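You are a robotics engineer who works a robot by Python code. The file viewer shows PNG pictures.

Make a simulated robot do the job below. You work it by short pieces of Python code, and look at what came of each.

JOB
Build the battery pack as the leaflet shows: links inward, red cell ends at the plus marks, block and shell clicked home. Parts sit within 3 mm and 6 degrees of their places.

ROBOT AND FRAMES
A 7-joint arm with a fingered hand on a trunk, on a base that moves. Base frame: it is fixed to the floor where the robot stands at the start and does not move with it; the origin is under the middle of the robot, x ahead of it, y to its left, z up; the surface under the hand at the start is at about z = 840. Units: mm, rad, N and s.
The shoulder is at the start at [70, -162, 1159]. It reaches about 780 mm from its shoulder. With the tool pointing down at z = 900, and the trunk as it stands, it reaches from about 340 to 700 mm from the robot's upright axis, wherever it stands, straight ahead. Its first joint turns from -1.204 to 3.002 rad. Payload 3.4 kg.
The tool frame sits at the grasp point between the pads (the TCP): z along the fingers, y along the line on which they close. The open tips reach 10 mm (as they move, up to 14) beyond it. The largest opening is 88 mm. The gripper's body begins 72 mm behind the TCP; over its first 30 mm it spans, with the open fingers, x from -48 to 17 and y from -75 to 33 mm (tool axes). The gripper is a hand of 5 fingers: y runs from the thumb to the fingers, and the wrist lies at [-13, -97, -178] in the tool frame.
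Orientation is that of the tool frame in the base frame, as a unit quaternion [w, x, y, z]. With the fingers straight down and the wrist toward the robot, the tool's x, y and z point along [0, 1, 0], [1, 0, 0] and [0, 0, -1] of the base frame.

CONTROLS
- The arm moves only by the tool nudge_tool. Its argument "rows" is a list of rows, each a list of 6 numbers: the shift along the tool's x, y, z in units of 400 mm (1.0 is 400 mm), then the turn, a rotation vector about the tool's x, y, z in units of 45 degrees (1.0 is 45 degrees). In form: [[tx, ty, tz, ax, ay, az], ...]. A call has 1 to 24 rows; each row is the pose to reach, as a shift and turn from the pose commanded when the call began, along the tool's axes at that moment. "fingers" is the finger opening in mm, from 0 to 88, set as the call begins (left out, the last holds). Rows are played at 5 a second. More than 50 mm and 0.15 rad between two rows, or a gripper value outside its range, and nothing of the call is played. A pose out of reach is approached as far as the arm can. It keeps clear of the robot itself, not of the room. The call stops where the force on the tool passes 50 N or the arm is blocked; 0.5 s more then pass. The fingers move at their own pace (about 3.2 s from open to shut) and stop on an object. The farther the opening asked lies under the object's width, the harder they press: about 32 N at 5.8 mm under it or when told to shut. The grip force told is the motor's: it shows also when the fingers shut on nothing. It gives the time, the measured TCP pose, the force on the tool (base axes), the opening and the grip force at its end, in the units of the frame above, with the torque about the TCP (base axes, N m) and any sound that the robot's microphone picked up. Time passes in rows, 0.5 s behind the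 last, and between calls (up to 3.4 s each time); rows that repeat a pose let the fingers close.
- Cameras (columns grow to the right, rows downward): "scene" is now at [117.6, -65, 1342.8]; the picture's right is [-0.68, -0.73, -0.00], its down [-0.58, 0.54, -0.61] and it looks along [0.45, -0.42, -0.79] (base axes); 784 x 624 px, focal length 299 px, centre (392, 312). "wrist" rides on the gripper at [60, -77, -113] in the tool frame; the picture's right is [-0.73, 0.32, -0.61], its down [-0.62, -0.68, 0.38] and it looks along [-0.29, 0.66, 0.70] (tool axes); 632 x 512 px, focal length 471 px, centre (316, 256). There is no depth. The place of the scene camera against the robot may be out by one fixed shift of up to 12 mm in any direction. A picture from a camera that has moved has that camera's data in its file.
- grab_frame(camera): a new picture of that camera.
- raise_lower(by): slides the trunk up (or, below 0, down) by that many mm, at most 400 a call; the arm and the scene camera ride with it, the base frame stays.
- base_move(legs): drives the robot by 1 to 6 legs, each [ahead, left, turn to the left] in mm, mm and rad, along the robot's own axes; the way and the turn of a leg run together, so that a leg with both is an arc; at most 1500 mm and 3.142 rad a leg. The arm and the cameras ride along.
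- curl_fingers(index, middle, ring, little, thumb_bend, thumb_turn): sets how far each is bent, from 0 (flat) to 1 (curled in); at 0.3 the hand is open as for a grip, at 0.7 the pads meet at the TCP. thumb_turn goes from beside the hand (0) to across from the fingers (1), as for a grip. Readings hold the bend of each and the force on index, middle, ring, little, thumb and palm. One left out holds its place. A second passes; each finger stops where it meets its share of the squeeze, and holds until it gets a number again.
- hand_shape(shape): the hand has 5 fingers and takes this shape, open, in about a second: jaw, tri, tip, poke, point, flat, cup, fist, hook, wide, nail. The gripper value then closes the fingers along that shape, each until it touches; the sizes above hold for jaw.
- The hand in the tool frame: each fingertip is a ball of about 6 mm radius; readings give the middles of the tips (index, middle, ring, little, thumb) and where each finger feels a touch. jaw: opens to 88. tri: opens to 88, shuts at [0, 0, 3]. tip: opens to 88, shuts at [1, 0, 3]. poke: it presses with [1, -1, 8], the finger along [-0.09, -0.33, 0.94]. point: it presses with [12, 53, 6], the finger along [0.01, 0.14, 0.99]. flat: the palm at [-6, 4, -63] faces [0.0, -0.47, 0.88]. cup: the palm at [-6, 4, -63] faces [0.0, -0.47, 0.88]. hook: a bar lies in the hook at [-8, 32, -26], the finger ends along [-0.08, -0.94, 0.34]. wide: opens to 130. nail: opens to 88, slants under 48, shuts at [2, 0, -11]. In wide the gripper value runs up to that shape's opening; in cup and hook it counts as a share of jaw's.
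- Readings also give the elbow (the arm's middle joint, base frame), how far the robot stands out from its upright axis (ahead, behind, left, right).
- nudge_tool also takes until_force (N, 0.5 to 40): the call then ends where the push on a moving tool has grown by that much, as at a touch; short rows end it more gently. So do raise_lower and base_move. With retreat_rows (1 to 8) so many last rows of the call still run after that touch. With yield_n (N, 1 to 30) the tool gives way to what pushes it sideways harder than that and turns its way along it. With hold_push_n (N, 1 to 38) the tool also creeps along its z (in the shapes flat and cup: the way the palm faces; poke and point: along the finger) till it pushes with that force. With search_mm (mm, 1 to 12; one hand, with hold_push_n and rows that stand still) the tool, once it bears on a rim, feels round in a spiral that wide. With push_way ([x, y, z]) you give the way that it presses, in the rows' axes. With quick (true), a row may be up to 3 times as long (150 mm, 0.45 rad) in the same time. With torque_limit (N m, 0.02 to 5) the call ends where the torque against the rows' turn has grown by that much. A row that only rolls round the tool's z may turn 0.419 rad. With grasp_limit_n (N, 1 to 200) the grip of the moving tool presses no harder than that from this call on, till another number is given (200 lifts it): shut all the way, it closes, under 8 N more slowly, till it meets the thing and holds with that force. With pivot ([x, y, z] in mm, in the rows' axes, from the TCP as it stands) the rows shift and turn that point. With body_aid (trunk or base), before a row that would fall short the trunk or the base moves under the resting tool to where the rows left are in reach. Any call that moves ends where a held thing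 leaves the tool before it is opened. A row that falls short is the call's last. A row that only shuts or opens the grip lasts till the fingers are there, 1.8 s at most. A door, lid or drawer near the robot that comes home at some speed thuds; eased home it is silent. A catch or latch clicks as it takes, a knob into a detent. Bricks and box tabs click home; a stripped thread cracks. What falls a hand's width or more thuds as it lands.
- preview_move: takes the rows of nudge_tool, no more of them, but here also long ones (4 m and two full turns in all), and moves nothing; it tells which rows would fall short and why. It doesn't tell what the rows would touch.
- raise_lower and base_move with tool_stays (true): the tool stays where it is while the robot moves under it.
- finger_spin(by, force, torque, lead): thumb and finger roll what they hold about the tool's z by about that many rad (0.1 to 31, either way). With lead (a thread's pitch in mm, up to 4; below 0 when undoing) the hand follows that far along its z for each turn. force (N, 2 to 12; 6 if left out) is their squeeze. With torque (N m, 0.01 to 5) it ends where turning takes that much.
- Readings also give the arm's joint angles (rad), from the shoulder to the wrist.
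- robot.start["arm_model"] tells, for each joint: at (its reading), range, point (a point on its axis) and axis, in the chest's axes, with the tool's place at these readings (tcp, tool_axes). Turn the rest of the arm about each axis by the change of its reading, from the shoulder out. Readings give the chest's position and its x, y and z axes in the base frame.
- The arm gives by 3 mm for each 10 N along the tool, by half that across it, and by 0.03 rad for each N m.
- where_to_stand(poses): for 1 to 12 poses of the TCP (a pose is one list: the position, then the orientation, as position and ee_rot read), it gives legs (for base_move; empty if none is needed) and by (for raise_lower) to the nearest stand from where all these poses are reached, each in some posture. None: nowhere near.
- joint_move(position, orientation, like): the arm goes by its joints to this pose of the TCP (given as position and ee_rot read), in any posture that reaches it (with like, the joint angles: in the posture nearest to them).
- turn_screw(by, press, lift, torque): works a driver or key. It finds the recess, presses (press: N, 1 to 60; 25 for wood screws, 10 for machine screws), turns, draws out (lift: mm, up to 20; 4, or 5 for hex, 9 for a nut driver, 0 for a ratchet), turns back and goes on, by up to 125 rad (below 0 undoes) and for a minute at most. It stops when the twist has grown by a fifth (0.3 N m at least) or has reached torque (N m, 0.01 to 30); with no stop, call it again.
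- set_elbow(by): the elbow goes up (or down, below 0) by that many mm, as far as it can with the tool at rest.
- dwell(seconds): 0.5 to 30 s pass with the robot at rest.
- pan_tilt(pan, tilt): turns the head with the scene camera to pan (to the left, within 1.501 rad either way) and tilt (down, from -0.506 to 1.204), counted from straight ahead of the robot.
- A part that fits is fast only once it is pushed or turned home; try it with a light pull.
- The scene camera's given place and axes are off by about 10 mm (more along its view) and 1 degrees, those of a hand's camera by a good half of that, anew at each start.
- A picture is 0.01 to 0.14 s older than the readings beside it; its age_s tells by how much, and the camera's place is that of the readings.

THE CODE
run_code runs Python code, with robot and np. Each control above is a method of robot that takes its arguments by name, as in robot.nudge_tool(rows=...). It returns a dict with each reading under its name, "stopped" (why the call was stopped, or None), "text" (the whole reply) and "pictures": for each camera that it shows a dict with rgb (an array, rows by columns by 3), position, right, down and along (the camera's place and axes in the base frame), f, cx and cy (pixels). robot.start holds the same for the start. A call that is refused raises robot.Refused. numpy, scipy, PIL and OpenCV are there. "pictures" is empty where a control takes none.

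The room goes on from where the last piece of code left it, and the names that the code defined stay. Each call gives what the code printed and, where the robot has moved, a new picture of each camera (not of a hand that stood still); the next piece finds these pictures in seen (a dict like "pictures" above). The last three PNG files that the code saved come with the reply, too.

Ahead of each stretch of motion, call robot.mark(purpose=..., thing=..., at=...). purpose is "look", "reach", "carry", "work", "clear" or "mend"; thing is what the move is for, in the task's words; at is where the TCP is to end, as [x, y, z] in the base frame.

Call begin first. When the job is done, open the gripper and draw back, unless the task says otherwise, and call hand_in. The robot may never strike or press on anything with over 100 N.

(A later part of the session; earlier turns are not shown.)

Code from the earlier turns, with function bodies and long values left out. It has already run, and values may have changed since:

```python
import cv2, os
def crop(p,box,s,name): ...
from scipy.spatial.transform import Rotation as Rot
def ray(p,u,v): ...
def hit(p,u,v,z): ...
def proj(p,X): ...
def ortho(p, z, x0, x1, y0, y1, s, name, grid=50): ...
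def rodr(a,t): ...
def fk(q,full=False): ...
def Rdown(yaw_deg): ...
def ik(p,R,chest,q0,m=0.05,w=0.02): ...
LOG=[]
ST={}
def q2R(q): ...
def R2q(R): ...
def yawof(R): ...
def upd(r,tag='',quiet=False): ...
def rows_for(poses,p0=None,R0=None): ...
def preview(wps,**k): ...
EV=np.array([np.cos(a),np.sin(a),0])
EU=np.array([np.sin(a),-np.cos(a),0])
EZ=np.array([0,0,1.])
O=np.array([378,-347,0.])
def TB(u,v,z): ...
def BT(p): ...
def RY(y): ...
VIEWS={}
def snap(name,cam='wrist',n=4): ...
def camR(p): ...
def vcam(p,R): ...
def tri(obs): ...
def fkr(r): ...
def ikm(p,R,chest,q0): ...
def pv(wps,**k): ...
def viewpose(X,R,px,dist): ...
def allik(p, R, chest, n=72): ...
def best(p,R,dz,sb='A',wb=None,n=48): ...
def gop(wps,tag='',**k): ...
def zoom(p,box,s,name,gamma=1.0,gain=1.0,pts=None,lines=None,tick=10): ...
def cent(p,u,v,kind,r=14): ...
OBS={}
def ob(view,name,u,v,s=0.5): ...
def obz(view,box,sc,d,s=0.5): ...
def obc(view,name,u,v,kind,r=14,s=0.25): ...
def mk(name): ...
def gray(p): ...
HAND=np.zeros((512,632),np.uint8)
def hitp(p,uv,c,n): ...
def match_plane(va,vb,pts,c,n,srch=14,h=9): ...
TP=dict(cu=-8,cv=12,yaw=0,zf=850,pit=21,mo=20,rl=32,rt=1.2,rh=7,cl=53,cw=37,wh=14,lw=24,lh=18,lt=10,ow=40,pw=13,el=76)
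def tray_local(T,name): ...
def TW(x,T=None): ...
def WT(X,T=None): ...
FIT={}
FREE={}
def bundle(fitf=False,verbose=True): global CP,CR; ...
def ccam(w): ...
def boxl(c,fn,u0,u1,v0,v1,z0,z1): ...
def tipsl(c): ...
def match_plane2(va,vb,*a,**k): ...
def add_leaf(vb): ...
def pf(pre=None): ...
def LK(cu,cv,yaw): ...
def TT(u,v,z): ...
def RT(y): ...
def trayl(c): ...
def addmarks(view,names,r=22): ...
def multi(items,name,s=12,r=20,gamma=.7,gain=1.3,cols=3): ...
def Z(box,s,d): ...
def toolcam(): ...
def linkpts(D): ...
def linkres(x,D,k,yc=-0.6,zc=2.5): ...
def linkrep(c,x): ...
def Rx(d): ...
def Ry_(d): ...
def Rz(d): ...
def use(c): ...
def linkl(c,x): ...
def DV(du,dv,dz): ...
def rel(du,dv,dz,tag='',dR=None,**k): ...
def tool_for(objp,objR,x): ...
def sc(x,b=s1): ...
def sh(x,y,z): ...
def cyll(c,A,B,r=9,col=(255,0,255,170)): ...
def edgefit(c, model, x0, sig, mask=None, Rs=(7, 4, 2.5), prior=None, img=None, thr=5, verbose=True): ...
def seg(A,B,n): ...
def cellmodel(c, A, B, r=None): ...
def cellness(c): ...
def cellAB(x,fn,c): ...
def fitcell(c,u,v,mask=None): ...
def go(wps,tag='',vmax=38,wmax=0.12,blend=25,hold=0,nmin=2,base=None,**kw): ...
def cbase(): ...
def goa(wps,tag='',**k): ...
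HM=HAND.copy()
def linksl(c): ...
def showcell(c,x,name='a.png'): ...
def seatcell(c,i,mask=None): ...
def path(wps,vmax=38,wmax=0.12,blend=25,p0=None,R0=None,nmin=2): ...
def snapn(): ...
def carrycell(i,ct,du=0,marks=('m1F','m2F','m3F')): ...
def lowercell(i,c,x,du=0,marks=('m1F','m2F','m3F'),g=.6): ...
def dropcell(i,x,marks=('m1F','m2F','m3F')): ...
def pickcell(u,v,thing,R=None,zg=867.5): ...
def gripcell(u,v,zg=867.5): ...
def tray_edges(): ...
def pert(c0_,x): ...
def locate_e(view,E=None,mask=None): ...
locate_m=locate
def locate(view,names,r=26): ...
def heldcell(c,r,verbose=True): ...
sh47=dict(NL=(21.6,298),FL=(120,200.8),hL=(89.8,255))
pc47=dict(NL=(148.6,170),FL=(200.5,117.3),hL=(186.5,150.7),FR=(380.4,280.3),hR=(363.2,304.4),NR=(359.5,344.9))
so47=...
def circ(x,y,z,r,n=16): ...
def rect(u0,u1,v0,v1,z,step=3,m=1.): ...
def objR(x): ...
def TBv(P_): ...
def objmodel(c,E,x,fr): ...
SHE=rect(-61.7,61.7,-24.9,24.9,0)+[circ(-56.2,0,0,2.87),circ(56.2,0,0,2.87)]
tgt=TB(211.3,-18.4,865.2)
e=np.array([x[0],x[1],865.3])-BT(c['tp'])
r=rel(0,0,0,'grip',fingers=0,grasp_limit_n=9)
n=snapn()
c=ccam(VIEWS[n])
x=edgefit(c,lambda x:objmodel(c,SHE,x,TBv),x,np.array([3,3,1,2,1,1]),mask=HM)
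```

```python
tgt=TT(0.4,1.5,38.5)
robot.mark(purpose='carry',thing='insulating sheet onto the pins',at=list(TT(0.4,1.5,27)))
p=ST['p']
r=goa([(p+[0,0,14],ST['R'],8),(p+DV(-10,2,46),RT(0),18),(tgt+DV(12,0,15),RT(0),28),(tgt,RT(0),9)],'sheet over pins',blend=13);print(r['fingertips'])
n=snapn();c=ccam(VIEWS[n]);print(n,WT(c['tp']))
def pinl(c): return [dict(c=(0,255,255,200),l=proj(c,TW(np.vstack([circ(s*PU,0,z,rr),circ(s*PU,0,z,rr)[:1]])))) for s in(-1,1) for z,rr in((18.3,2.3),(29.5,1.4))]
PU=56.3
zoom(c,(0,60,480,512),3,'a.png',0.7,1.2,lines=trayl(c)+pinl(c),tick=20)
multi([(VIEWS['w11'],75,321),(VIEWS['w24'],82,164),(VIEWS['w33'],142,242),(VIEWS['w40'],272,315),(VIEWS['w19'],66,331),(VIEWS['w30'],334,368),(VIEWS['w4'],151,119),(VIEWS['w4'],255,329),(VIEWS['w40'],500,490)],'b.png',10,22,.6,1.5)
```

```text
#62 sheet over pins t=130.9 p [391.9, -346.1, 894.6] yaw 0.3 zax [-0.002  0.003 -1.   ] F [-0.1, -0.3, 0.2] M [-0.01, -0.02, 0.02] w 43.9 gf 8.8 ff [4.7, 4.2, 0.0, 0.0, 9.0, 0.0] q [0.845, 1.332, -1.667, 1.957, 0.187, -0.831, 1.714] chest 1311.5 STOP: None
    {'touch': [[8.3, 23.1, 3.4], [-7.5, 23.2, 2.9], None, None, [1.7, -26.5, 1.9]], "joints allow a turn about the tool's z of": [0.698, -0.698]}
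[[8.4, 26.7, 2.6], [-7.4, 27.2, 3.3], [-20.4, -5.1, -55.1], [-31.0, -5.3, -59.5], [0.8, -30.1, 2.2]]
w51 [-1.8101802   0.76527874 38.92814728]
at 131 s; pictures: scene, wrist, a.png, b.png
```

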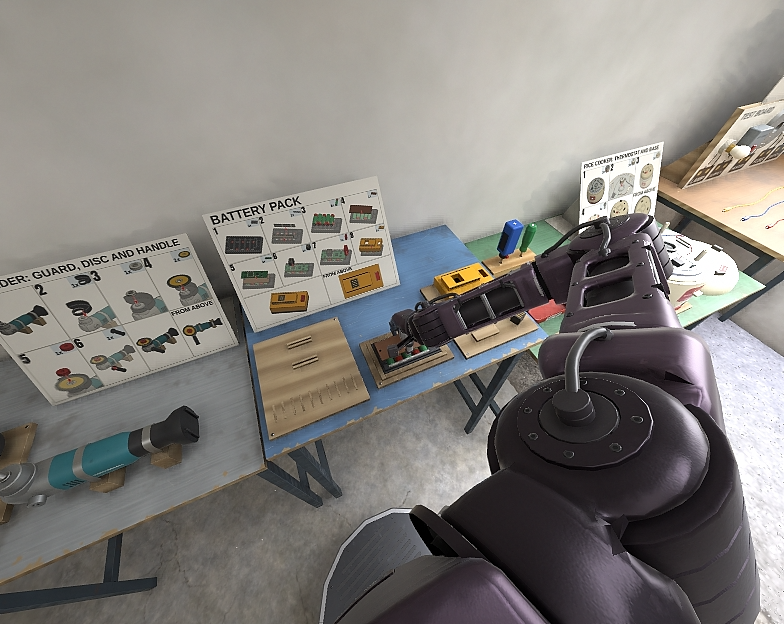

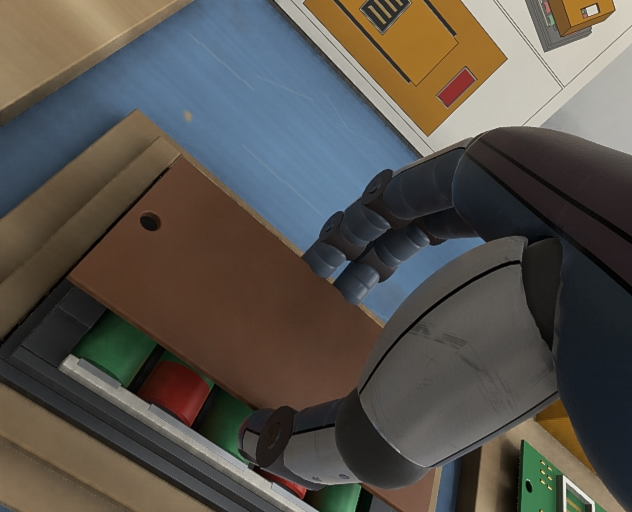

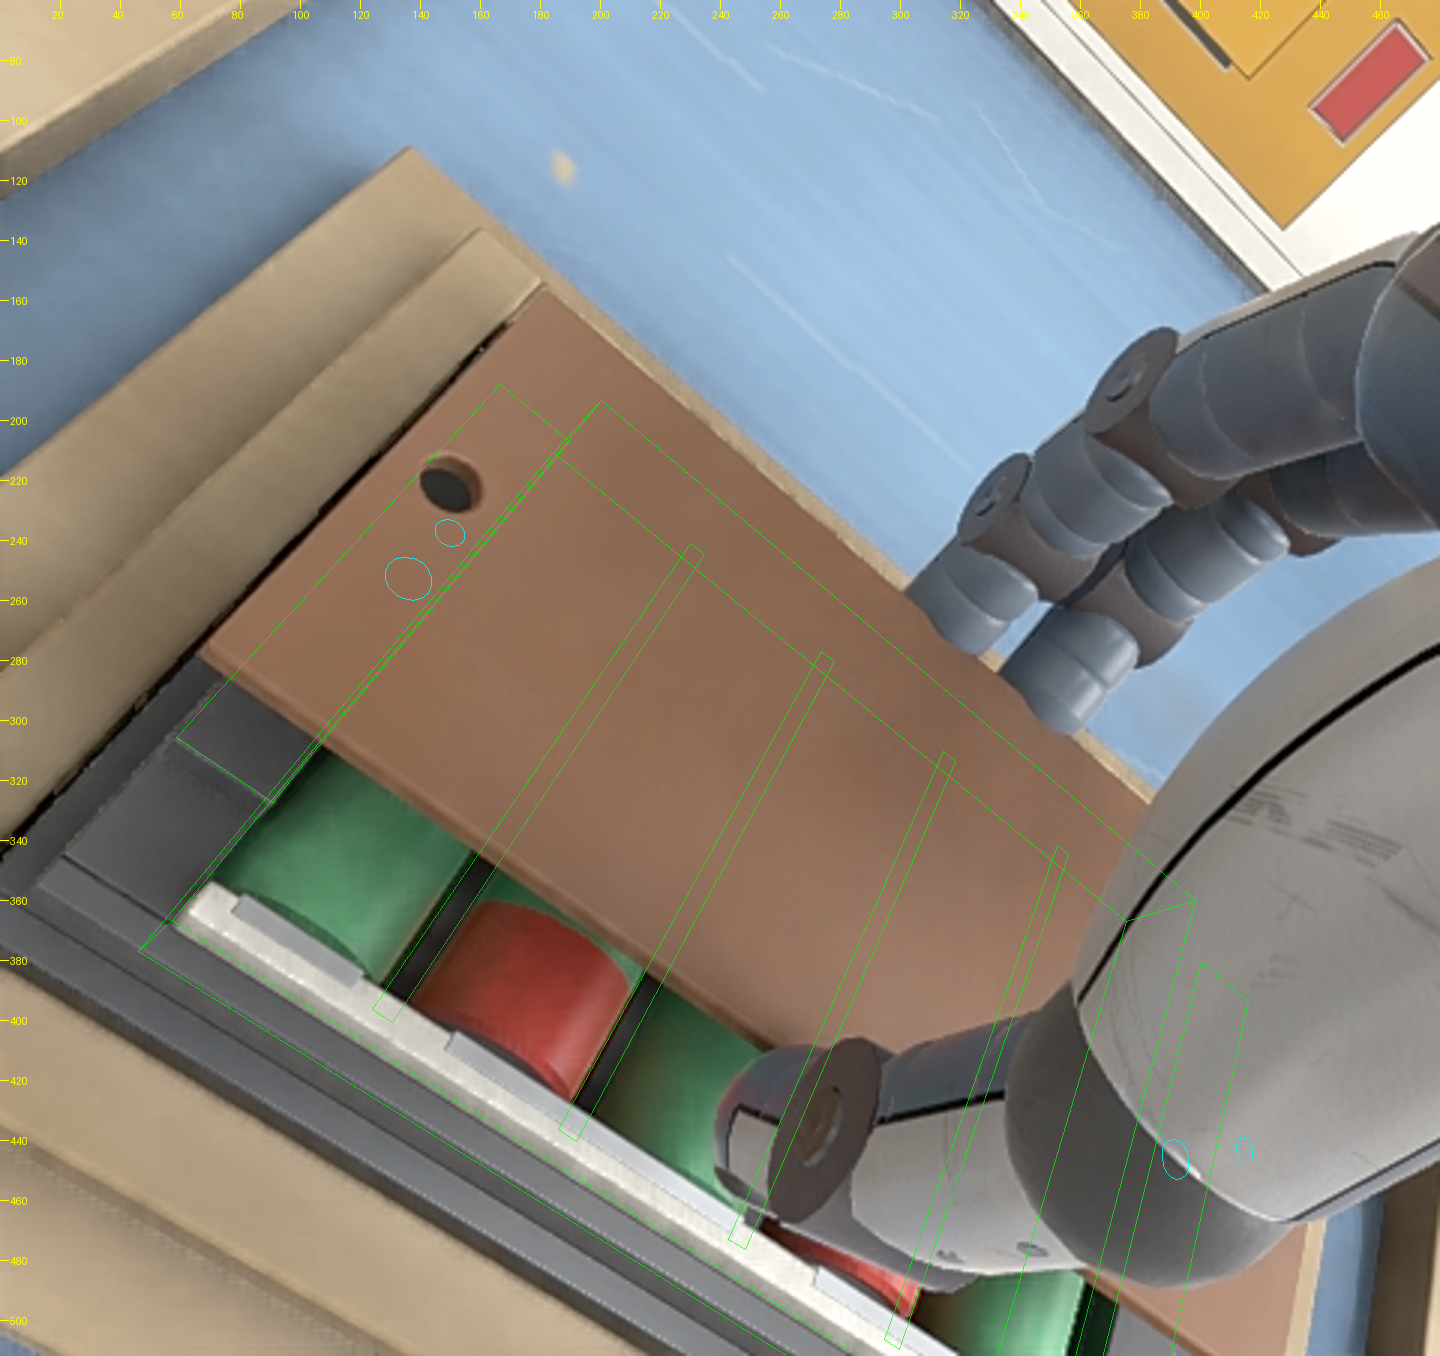

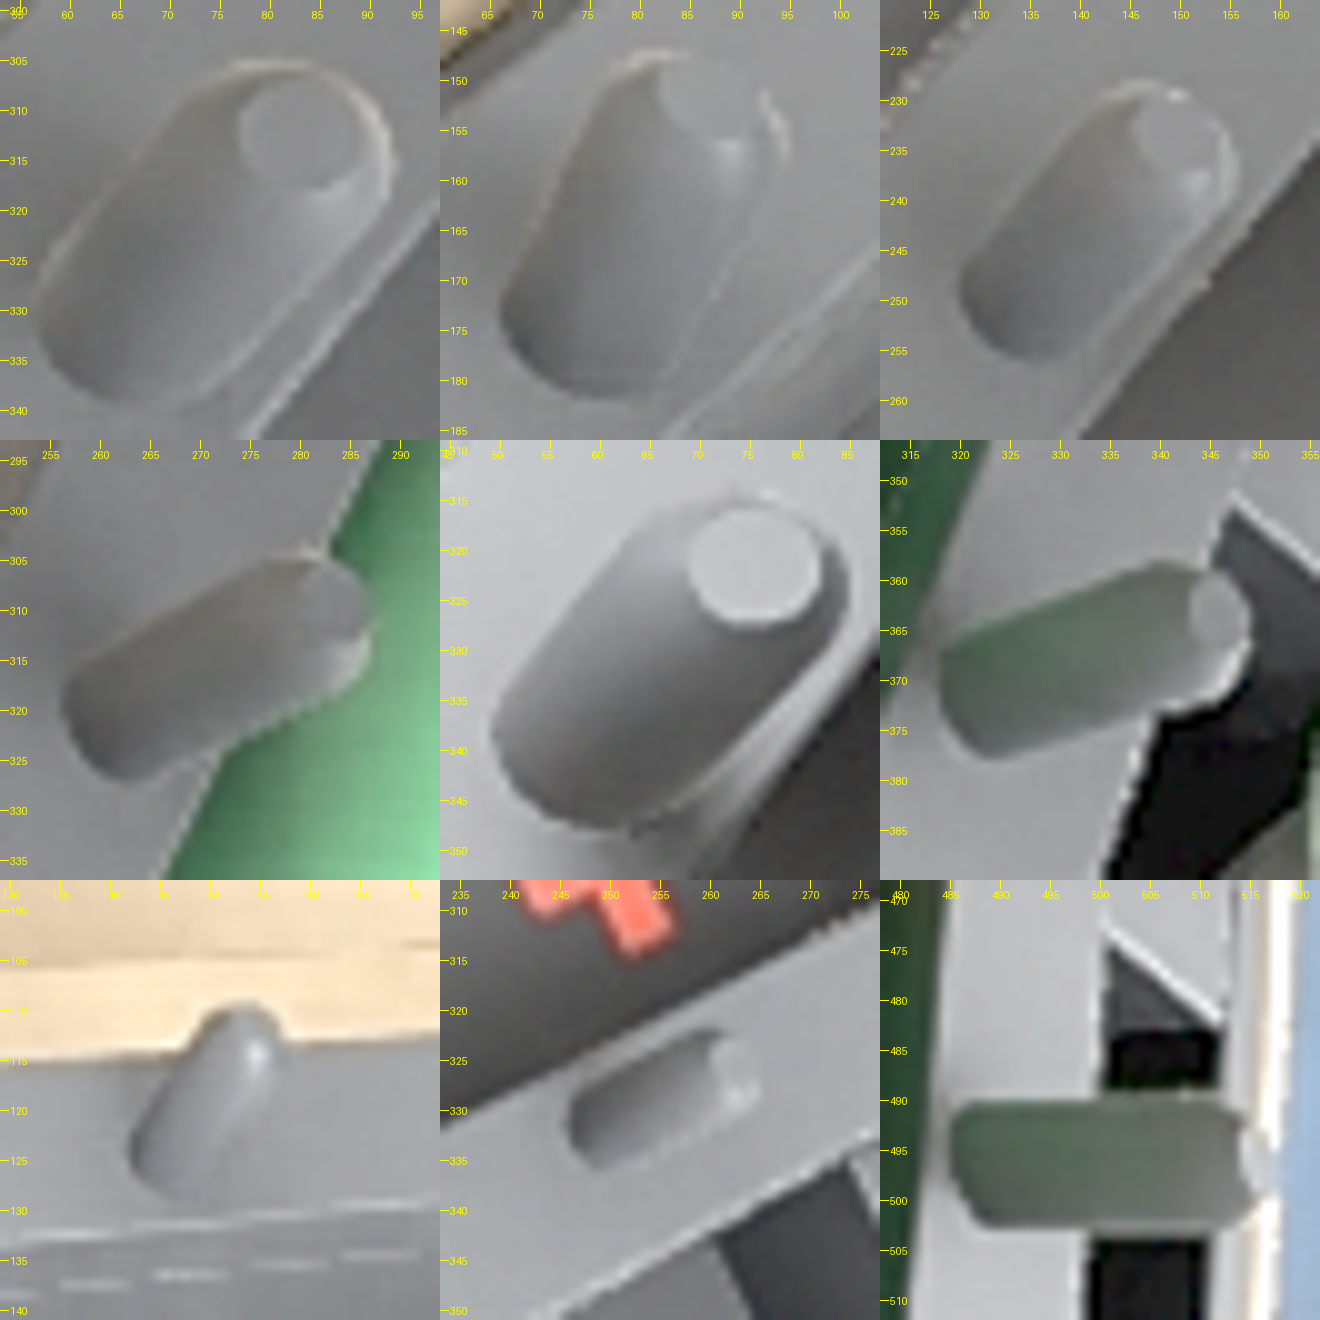

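```python
for v,mm in dict(w30=['m1F','m2F','m3F','m2N'],w19=['m4N','m5F']).items(): locate_m(v,mm,34 if v=='w19' else 26)
locate_e('w40')
for v,k,q in [('w11','pinL',(83,312.3)),('w24','pinL',(87.3,151.3)),('w33','pinL',(149.8,233)),('w40','pinL',(283.5,309)),('w4','pinL',(154,112)),('w19','pinR',(75.8,321.4)),('w30','pinR',(346,363.4)),('w40','pinR',(515.7,496)),('w4','pinR',(262.3,325.2))]: ob(v,k,*q,.4)
# reference features: name -> (view, pixel, height)
REF={}
def addref(name,view,u,v,z): REF[name]=(view,(u,v),z)
zf=TP['zf']
for nm,(u,v,z) in dict(Tchip=(185,113,840),Tnest=(134,108,851.6),Tfr1=(162,136,860),Tfr2=(176,152,860),Tlk1=(70,358,zf+17.8),Tlk2=(119,386,zf+17.8),Tlk3=(150,407,zf+17.8),Twall=(23,345,zf+13.9)).items(): addref(nm,'w33',u,v,z)
def match_ref(view,names=None,h=8,srch=8,thr=.88):
    global HAND
    out=[];b=FIT.get(view) or ccam(VIEWS[view]);gb0=gray(b)
    for nm in names or REF:
        va,(x,y),z=REF[nm];a=FIT[va]
        if va==view: continue
        if nm in FREE: z=FREE[nm][2]
        q=np.float32([(x-20,y-20),(x+20,y-20),(x+20,y+20),(x-20,y+20)])+.5
        H=cv2.getPerspectiveTransform(q-.5,np.float32([proj(b,hit(a,*t,z))-.5 for t in q]))
        m=h+srch;T_=np.array([[1,0,x-m],[0,1,y-m],[0,0,1.]])
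        pb=cv2.warpPerspective(b['rgb'],H@T_,(2*m+1,2*m+1),flags=cv2.INTER_CUBIC|cv2.WARP_INVERSE_MAP)
        pa=a['rgb'][y-h:y+h+1,x-h:x+h+1];f=lambda t:cv2.GaussianBlur(t.astype(np.float32)**.7,(0,0),.8)
        s=cv2.matchTemplate(f(pb),f(pa),cv2.TM_CCOEFF_NORMED);j,k=np.unravel_index(s.argmax(),s.shape)
        if s.max()<thr or min(j,k)==0 or max(j,k)==2*srch: continue
        Y,X=np.mgrid[-1:2,-1:2];Am=np.stack([X*0+1,X,Y,X*X,X*Y,Y*Y],-1).reshape(9,6);co=np.linalg.lstsq(Am,s[j-1:j+2,k-1:k+2].ravel(),rcond=None)[0]
        d=-np.linalg.solve([[2*co[3],co[4]],[co[4],2*co[5]]],co[1:3])
        if abs(d).max()>1: continue
        w=H@np.array([x+k-srch+d[0],y+j-srch+d[1],1]);w=w[:2]/w[2]+.5
        ob(va,nm,x+.5,y+.5,.3);ob(view,nm,w[0],w[1],.35);out.append(nm)
    print('matched',view,out)
for v in('w8','w11','w23','w24','w28','w30','w34','w40','w2','w51'): match_ref(v)
for v in('w33','w34','w24','w40','w51'): add_leaf(v)
FIT['w51']=ccam(VIEWS['w51'])
bundle();print({k:WT(v).round(2).tolist() for k,v in FREE.items() if k[0]=='T' or k[:3]=='pin'})
```

```text
m1F [-1.1  1.8] m2F [-0.9  1.3] m3F [-1.   1.5] m2N [-0.8  1.8] 
locate w30 [ 0.3  -0.01  0.46  0.28 -0.62 -1.18] res 0.22 tcp [42.67  0.12 28.76]
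m4N [ 1.8 -2. ] m5F [ 3.3 -1.3] 
locate w19 [ 0.56 -0.31 -0.42  0.09 -0.13 -4.01] res 0.39 tcp [ -0.34 -36.18  23.43]
edgefit [ 0.13 -0.29 -0.51  0.96  0.67 -1.59] sd [0.11 0.11 0.22 1.73 1.7  1.48] n 41 inl 35
tcp [-42.34   0.61  26.  ]
matched w8 ['Tchip', 'Tnest']
matched w11 ['Tchip', 'Tnest', 'Tfr1']
matched w23 ['Tchip', 'Tnest', 'Tfr1', 'Tfr2', 'Tlk2']
matched w24 ['Tchip', 'Tnest', 'Tfr1', 'Tlk2']
matched w28 ['Tchip', 'Tnest', 'Tfr1', 'Tlk3']
matched w30 ['Tchip', 'Tfr1', 'Tlk3']
matched w34 ['Tchip', 'Tnest', 'Tfr1', 'Tfr2', 'Tlk1', 'Tlk2', 'Tlk3', 'Twall']
matched w40 ['Tchip', 'Tnest', 'Tlk1', 'Twall']
matched w2 ['Tchip', 'Tnest', 'Tlk2']
matched w51 ['Tchip', 'Tnest', 'Tfr1', 'Tlk1', 'Tlk2', 'Tlk3', 'Twall']
leaf w33 2
leaf w34 2
leaf w24 1
leaf w40 4
leaf w51 2
cost 423 n 589 mount [-3.56  2.07  5.06  3.14 -8.96 -5.43 -0.  ] sd [0.25 0.25 0.65 1.22 0.98 1.66 0.01]
{'cu': '-3.09±0.13', 'cv': '12.91±0.13', 'yaw': '0.30±0.09', 'zf': '856.36±0.65', 'pit': '21.64±0.04', 'mo': '20.42±0.04', 'rl': '32.90±0.07', 'rt': '1.11±0.04', 'rh': '8.91±0.10', 'cl': '52.78±0.10', 'cw': '37.05±0.09', 'wh': '13.89±0.12', 'lw': '25.83±0.08', 'lh': '18.34±0.14', 'lt': '9.56±0.11', 'ow': '40.13±0.21', 'pw': '15.48±0.15', 'el': '77.01±0.15'}
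w4 55 rms 0.29 [-0.5  0.3  0.4  1.  -0.3  0.7 -0.4  0.4 -0.2 -0.2  1.7  1. ] []
w2 56 rms 0.43 [ 1.1  0.2  0.1 -0.3  3.1  1.7 -0.7 -0.   0.3  0.2  0.3  0. ] [('Tlk2', [-0.2, -3.8])]
w1 48 rms 0.07 [-0.5 -0.6  0.1  1.1 -2.   1.1  0.4  0.2  0.2 -3.1 -0.2  1.4] []
w0 27 rms 0.15 [-1.1  0.3 -0.5 -1.9  0.8  2.   0.6 -0.3  0.3  0.8  2.5  0.4] []
w5 17 rms 0.05 [-0.9  0.6  0.6 -0.  -1.6  0.9  1.  -0.5 -0.5 -0.9 -0.8  0.7] []
w8 13 rms 0.34 [-0.4 -0.5 -0.3  0.2  1.3  1.9  0.1 -0.3 -0.3  1.1  1.1  2.8] []
w11 7 rms 0.47 [-0.7 -0.4  0.1 -0.3 -2.4 -0.9  0.9  0.2 -0.3 -0.1 -2.6  0.4] []
w15 16 rms 0.45 [-0.6  1.1 -0.5  1.6  2.4  1.9 -0.6  0.1  0.5  0.5  1.8 -0.5] []
w18 2 rms 0.18 [ 0.2 -0.6 -0.4 -0.7 -0.7 -1.5  0.7  0.  -0.1 -0.2 -1.5 -1.3] []
w23 7 rms 0.14 [-0.9  0.7  0.5  1.7  1.   0.8  0.2  0.5 -0.7  1.  -0.  -0.5] []
w24 10 rms 0.21 [ 0.3  0.5  0.2 -1.   1.4  1.1 -0.  -1.3  0.  -0.8 -2.6 -0.4] []
w28 7 rms 0.32 [-0.6  0.8 -1.2 -0.6 -2.   1.1  1.2 -0.1  0.2  0.6 -1.9  2.6] []
w33 15 rms 0.18 [-0.   0.4  0.2 -2.2  0.4 -0.1  0.9 -0.5 -0.7  0.1  0.9  0.2] []
w34 14 rms 0.22 [-0.2 -0.4  0.6  0.   0.   0.8  0.  -0.4  0.5  0.8 -0.  -0.2] []
w47 12 rms 0.10 [-0.4 -0.4 -0.4 -0.4 -0.5 -0.6  0.4  0.2  0.2  0.2 -0.1 -1.1] []
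w48 12 rms 0.10 [ 0.2  0.2 -0.3  0.6  0.5 -0.2 -0.2 -0.1  0.4 -1.5 -1.6  1.7] []
w30 8 rms 0.57 [ 0.3  0.3  1.2  0.1 -0.1 -1.6  0.1 -0.  -0.2  0.3 -1.1 -2.5] [('Tlk3', [-2.2, -0.3])]
w19 3 rms 0.24 [ 0.  -0.6 -0.6  2.   0.4 -3.   0.5  0.2 -0.3 -1.8 -0.5 -2.5] []
w40 10 rms 0.13 [-0.2  0.3  0.7 -0.8 -1.7 -1.9 -0.2 -0.   0.1 -0.  -0.5 -1.1] []
w51 9 rms 0.25 [ 0.7 -1.1  0.6  1.4  1.3 -1.  -0.6  0.6 -0.7 -0.2  0.7  0.9] []
{'pinL': [-56.25, 0.17, 29.8], 'pinR': [56.23, -0.05, 30.1], 'Tchip': [-77.67, 93.01, -16.11], 'Tnest': [-90.62, 63.96, -4.69], 'Tlk2': [-37.26, -34.53, 18.03], 'Tfr1': [-75.05, 53.82, 4.48], 'Tfr2': [-67.48, 53.15, 3.35], 'Tlk3': [-26.65, -33.62, 14.75], 'Tlk1': [-51.11, -35.12, 17.9], 'Twall': [-61.51, -37.32, 13.88]}
at 131 s; pictures: none, as the robot has not moved
```

```python
for v,k in(('w2','Tlk2'),('w30','Tlk3'),('w28','Tlk3')): OBS[v].pop(k)
bundle(verbose=False)
HS=np.zeros((512,632),np.uint8)
cv2.fillPoly(HS,[np.array([(232,440),(242,405),(290,400),(335,392),(358,378),(378,322),(345,312),(295,262),(330,205),(460,125),(632,125),(632,400),(520,425),(440,472),(400,493),(360,490),(320,497),(270,482),(238,468)])],1)
def TLv(P_): # object frame (u right, v away, z up) at heading 0 -> tool axes
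    P_=np.asarray(P_,float);return P_*np.array([-1,1,-1])
def tcam(c): return dict(toolcam(),rgb=c['rgb'])
def inhand(c,E,x0,sig,mask,prior=None,**k):
    t=tcam(c);return edgefit(t,lambda x:objmodel(t,E,x,TLv),x0,np.array(sig,float),mask=mask,prior=prior,**k)
def obj2w(c,x,P_): return c['tp']+TLv(x[:3]+np.asarray(P_,float)@objR(x).T)@c['tR'].T
def sheetE(L=61.75,W=24.85,t=1.5):
    E=rect(-L,L,-W,W,0,2)+[circ(-56.25,0,0,2.9,24)];E[0][:,2]=-t;E[3]=seg((L,-W+1,0),(L,-5,0),24);return E
c=FIT['w51']
def brown(c):
    a=c['rgb'].astype(np.float32)+6;return 200*np.clip(((a[...,0]-a[...,1])/a[...,0]-.12)/.2,0,1)
for img in(None,brown(c)):
    xs=inhand(c,sheetE(),[-.6,-1.5,-1.8,0,0,0],[3,1,1,2,2,1],HS,img=img,Rs=(5,2.5,1.5))
    print(WT(obj2w(c,xs,[(-56.25,0,0),(56.25,0,0)])).round(2))
t=tcam(c)
zoom(c,(50,140,250,320),7,'a.png',0.7,1.2,lines=objmodel(t,sheetE(),xs,TLv))
zoom(c,(330,290,460,512),6,'b.png',0.7,1.2,lines=objmodel(t,sheetE(),xs,TLv))
```

```text
cost 359 n 583 mount [-3.52  2.11  5.05  3.32 -9.15 -5.17 -0.  ] sd [0.25 0.25 0.65 1.22 0.98 1.66 0.01]
{'cu': '-3.08±0.13', 'cv': '12.90±0.13', 'yaw': '0.30±0.09', 'zf': '856.38±0.65', 'pit': '21.64±0.04', 'mo': '20.41±0.04', 'rl': '32.90±0.07', 'rt': '1.11±0.04', 'rh': '8.91±0.10', 'cl': '52.78±0.10', 'cw': '37.05±0.09', 'wh': '13.90±0.12', 'lw': '25.83±0.08', 'lh': '18.34±0.14', 'lt': '9.55±0.11', 'ow': '40.13±0.21', 'pw': '15.48±0.15', 'el': '77.00±0.15'}
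edgefit [-1.12 -2.82 -0.41 -0.   -0.21  0.77] sd [0.02 0.07 0.1  0.08 0.15 0.18] n 109 inl 101
[[-58.96  -1.85  38.44]
 [ 53.54  -2.    38.5 ]]
edgefit [-1.71 -2.79 -0.17 -0.08 -0.34  0.11] sd [0.03 0.08 0.1  0.08 0.16 0.18] n 108 inl 92
[[-59.55  -1.74  38.55]
 [ 52.95  -2.04  38.86]]
at 131 s; pictures: a.png, b.png
```

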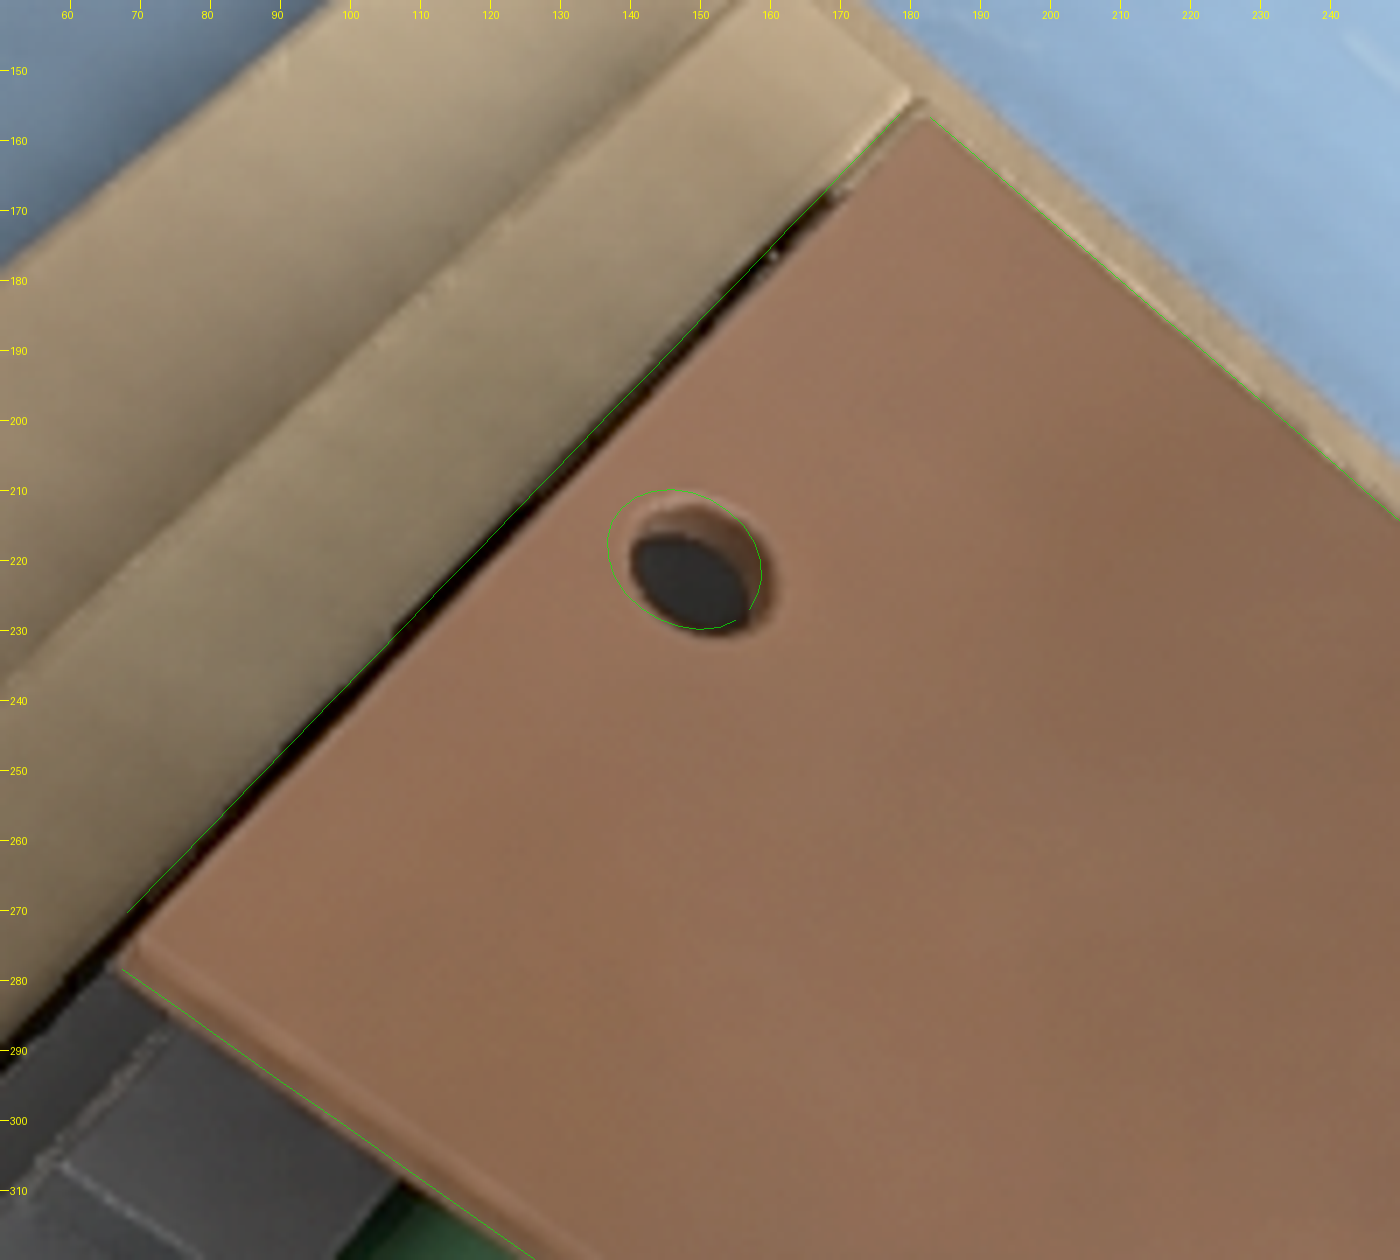

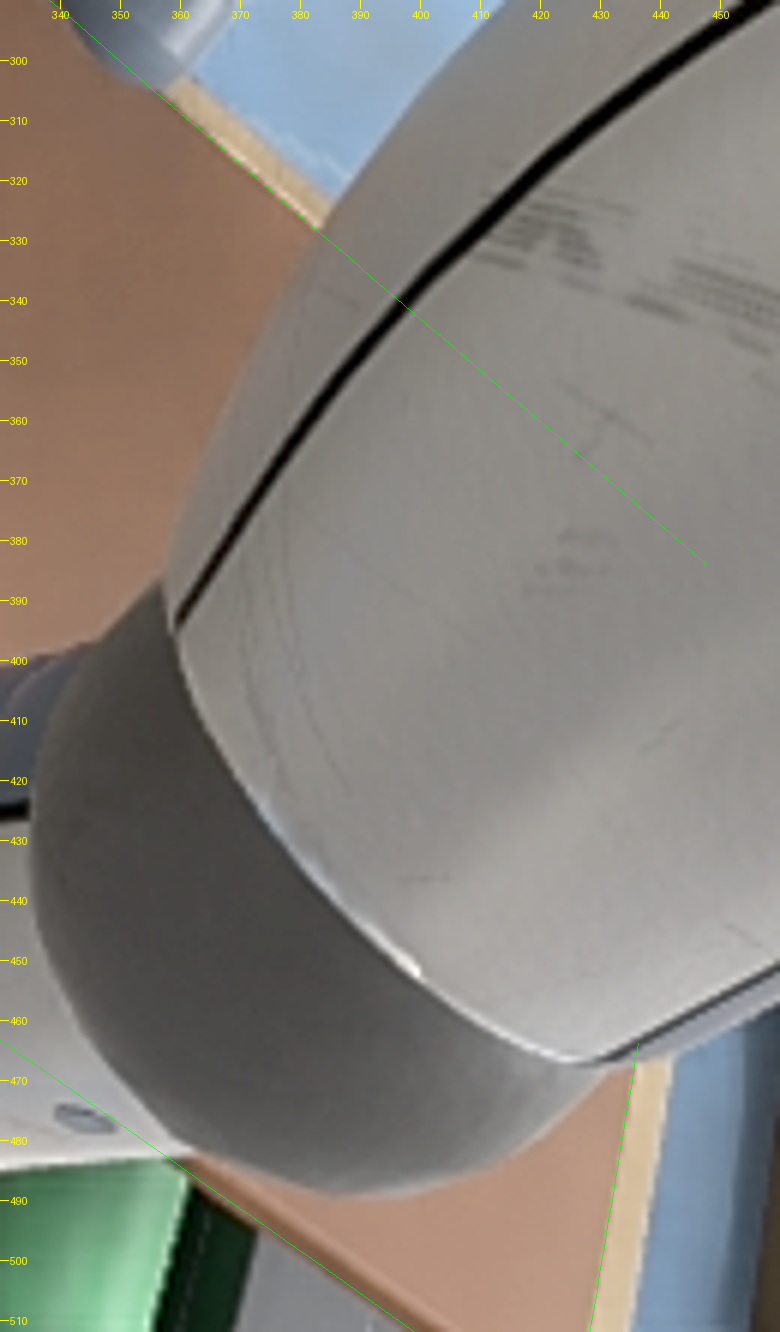

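```python
def contacts(k0):
    T=np.array([[l['r']['touch'][i] for i in(0,1,4)] for l in LOG[k0:] if l['r'].get('touch') and all(l['r']['touch'][i] is not None for i in(0,1,4))]);return T.mean(0)
T=contacts(62);print(T)
yc=((T[0,1]+T[1,1])/2+T[2,1])/2
def mdl(x): 
    E=rect(-1,1,-1,1,0,.04,.02);E=[e*[x[6],x[7],1] for e in E]+[circ(-56.25,0,0,2.9,24)];E[0][:,2]=-x[8]
    return objmodel(t,E,x[:6],TLv)
xx=edgefit(t,mdl,[-.7,yc,-1.6,0,0,0,61.9,24.9,2.4],np.array([3,.25,1.5,2,2,1,.15,.1,.5]),mask=HS,Rs=(2.5,1.5,1.5))
xs=xx[:6];SHT=xx[8]
print(WT(obj2w(c,xs,[(-56.25,0,-SHT),(56.25,0,-SHT)])).round(2),WT(c['tp']))
zoom(c,(50,140,460,512),3.4,'a.png',0.7,1.2,lines=mdl(xx))
```

```text
[[  8.3  23.1   3.4]
 [ -7.5  23.2   2.9]
 [  1.7 -26.5   1.9]]
edgefit [-0.9  -1.79 -1.32 -0.12 -0.53  0.26 62.04 24.97  2.87] sd [0.04 0.13 0.14 0.06 0.14 0.27 0.05 0.09 0.22] n 127 inl 127
[[-58.72  -0.71  34.33]
 [ 53.78  -1.09  35.01]] [-1.58519972  0.89466943 38.85757655]
at 131 s; pictures: a.png
```

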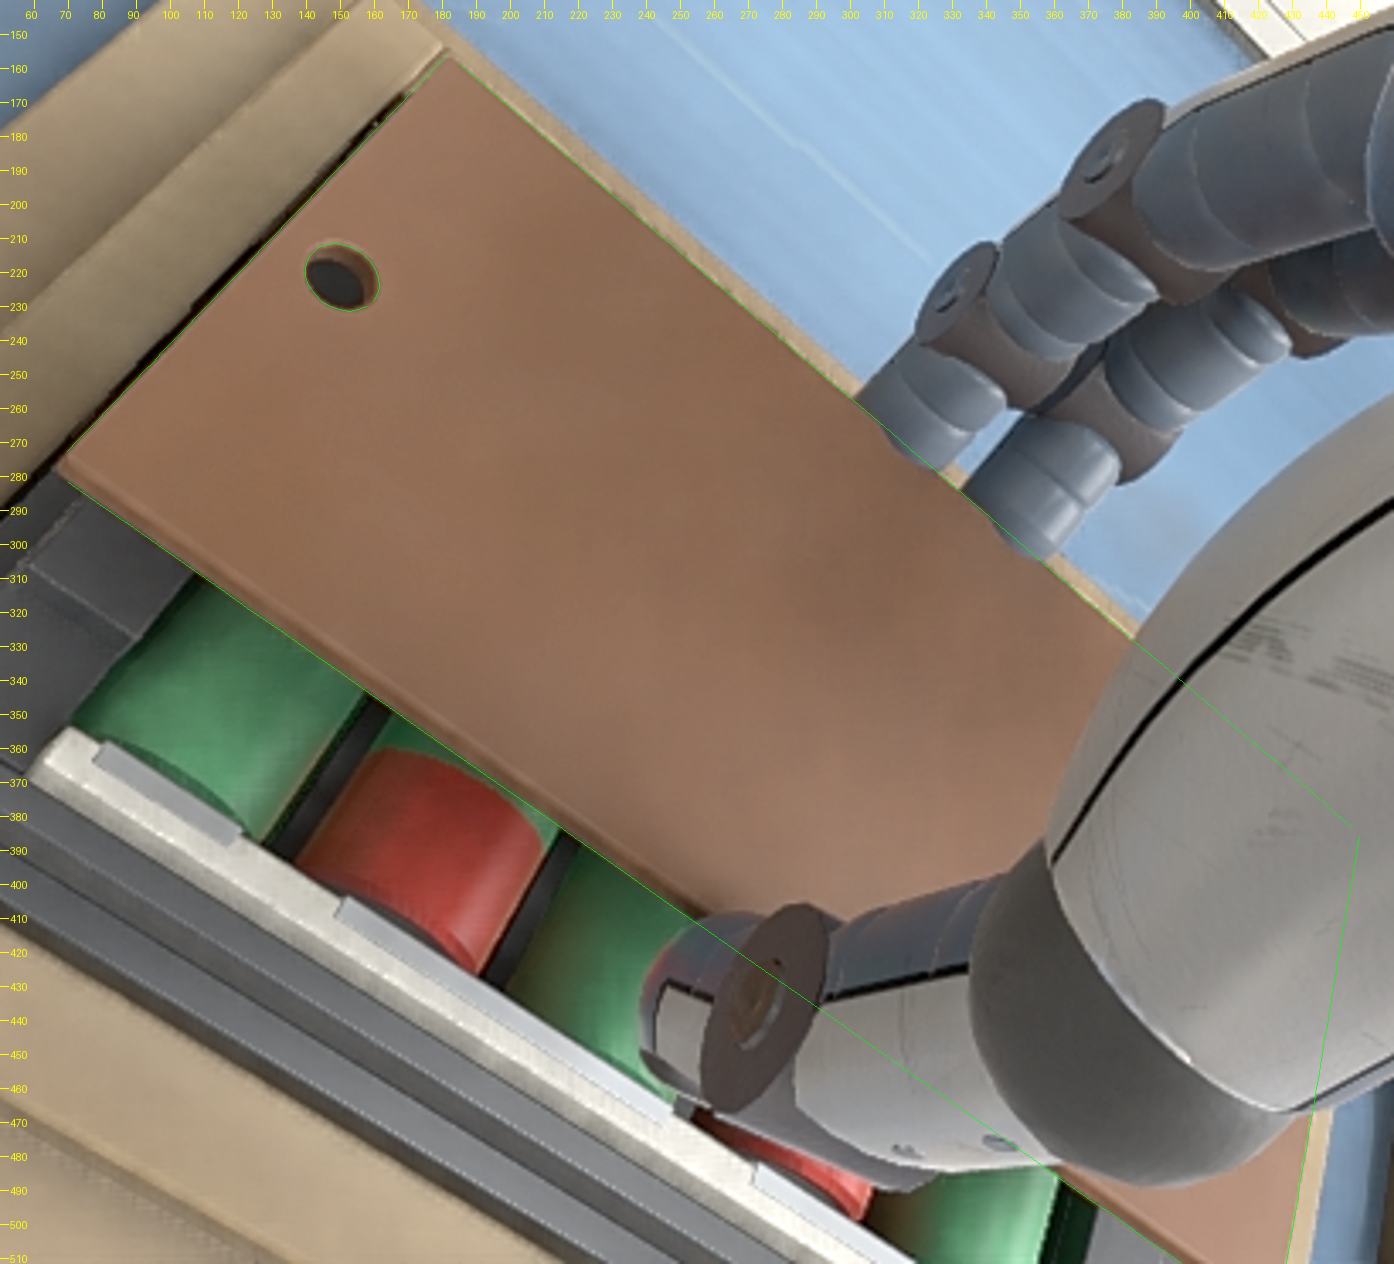

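```python
def locate_r(view,names=None):
    FIT[view]=ccam(VIEWS[view]);match_ref(view,names);add_leaf(view);c=locate_m(view,[]);OBS.pop(view);return c
def holes(c,xs,t):
    h=WT(obj2w(c,xs,[(-56.25,0,-t),(56.25,0,-t)]));e=h-[[-56.25,0.1,30],[56.25,0,30]];print('holes-pins',e.round(2).tolist());return e
robot.mark(purpose='carry',thing='insulating sheet onto the pins',at=list(TT(0.9,1.8,27)))
r=rel(1.9,0.7,-3.2,'align',dR=Rz(0.15),vmax=1.5)
c=locate_r(snapn());t=tcam(c)
xx=edgefit(t,mdl,xx,np.array([1,.2,.3,1,.3,.2,.01,.01,.01]),mask=HS,Rs=(3,1.5,1.5));xs=xx[:6];e=holes(c,xs,SHT)
zoom(c,(50,140,460,512),3.4,'a.png',0.7,1.2,lines=mdl(xx)+pinl(c))
```

```text
#63 align t=132.6 p [392.3, -350.8, 891.8] yaw 0.3 zax [-0.002  0.006 -1.   ] F [-0.8, -0.6, -0.5] M [-0.01, 0.02, -0.01] w 43.5 gf 9.1 ff [4.8, 4.1, 0.0, 0.0, 8.9, 0.0] q [0.84, 1.33, -1.667, 1.939, 0.183, -0.813, 1.716] chest 1311.5 STOP: None
    {'touch': [[8.3, 23.0, 3.5], [-7.4, 22.9, 3.8], None, None, [0.2, -26.9, 1.9]], "joints allow a turn about the tool's z of": [1.745, -0.698]}
matched w52 ['Tchip', 'Tnest', 'Tfr1', 'Tlk1', 'Tlk2', 'Tlk3', 'Twall']
leaf w52 2
locate w52 [ 0.18  0.01  0.52 -0.05 -0.01 -0.25] res 0.72 tcp [ 1.19  2.39 35.52]
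edgefit [-0.37 -1.57 -1.54  0.04  0.16  0.28 62.04 24.97  2.87] sd [0.02 0.06 0.07 0.05 0.09 0.12 0.01 0.01 0.01] n 127 inl 125
holes-pins [[0.8, 0.74, 1.52], [0.79, 0.79, 0.71]]
at 133 s; pictures: scene, wrist, a.png
```

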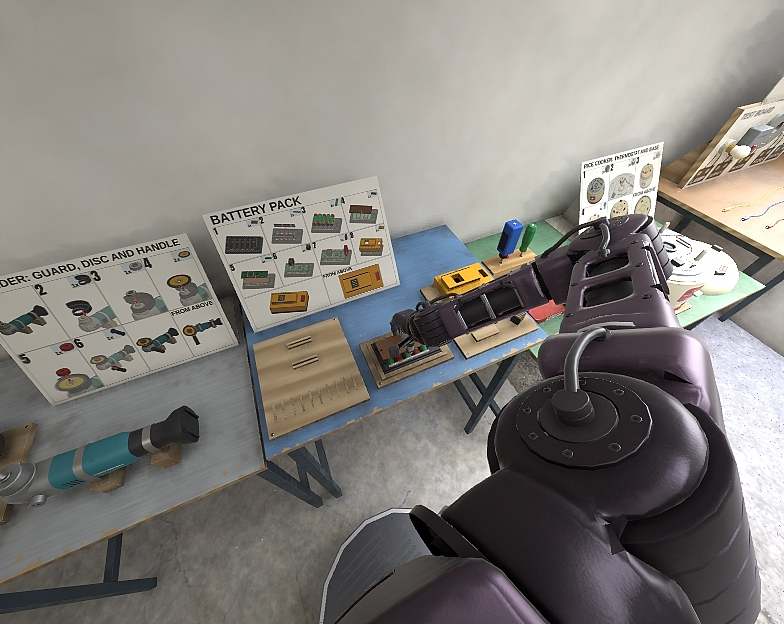

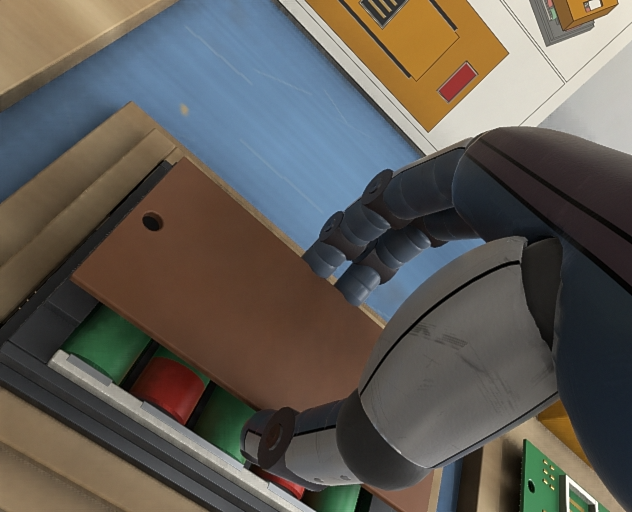

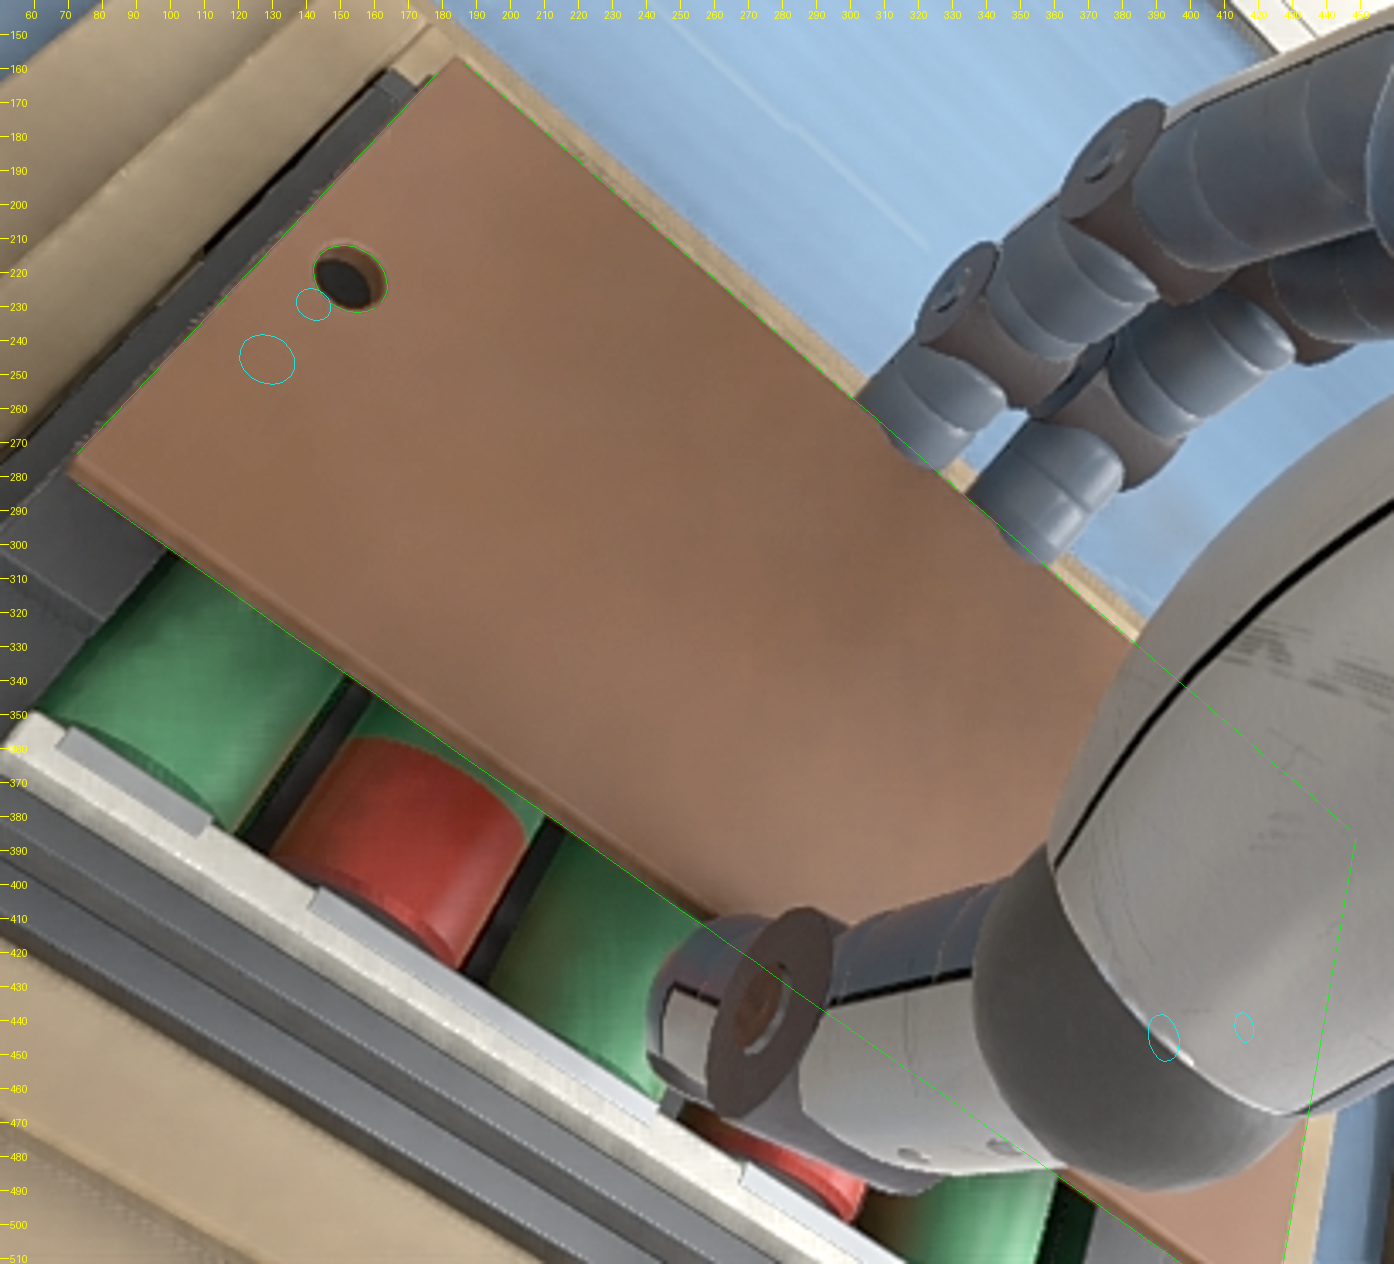

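```python
p=ST['p'];R=ST['R']
r=go([(p+DV(-.35,-.35,-.6),R),(p+DV(-.35,-.35,-4),R)],'on pins',vmax=1.2,blend=0,until_force=2);print(r['fingertips'])
c=locate_r(snapn());t=tcam(c)
xx=edgefit(t,mdl,xx,np.array([1,.5,.5,1,2,.5,.01,.01,.01]),mask=HS,Rs=(5,2.5,1.5));xs=xx[:6];e=holes(c,xs,SHT)
zoom(c,(50,140,460,512),3.4,'a.png',0.7,1.2,lines=mdl(xx)+pinl(c))
```

```text
#64 on pins t=133.8 p [393.6, -350.2, 888.4] yaw 0.3 zax [-0.002  0.006 -1.   ] F [0.4, 0.3, 0.1] M [0.0, -0.02, 0.04] w 43.5 gf 8.5 ff [4.8, 4.3, 0.0, 0.0, 9.1, 0.1] q [0.831, 1.325, -1.667, 1.93, 0.171, -0.808, 1.726] chest 1311.5 STOP: None
    {'touch': [[8.3, 23.6, 2.8], [-8.2, 22.9, 3.3], None, None, [0.0, -27.7, 3.0]], "joints allow a turn about the tool's z of": [1.745, -0.698]}
[[8.4, 26.7, 2.6], [-8.2, 26.8, 2.7], [-21.4, -4.5, -55.0], [-31.0, -5.3, -59.5], [0.9, -30.8, 2.7]]
matched w53 ['Tchip', 'Tnest', 'Tfr1', 'Tfr2', 'Tlk1', 'Tlk2', 'Tlk3', 'Twall']
leaf w53 2
locate w53 [-0.55  0.19  0.14 -0.62  0.08  0.12] res 0.65 tcp [ 1.44  1.69 32.48]
edgefit [-0.6  -1.56 -1.44 -0.07 -0.12  0.19 62.04 24.97  2.87] sd [0.02 0.07 0.08 0.05 0.12 0.16 0.01 0.01 0.01] n 129 inl 127
holes-pins [[0.83, 0.19, -1.71], [0.83, -0.04, -1.94]]
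at 134 s; pictures: scene, wrist, a.png
```

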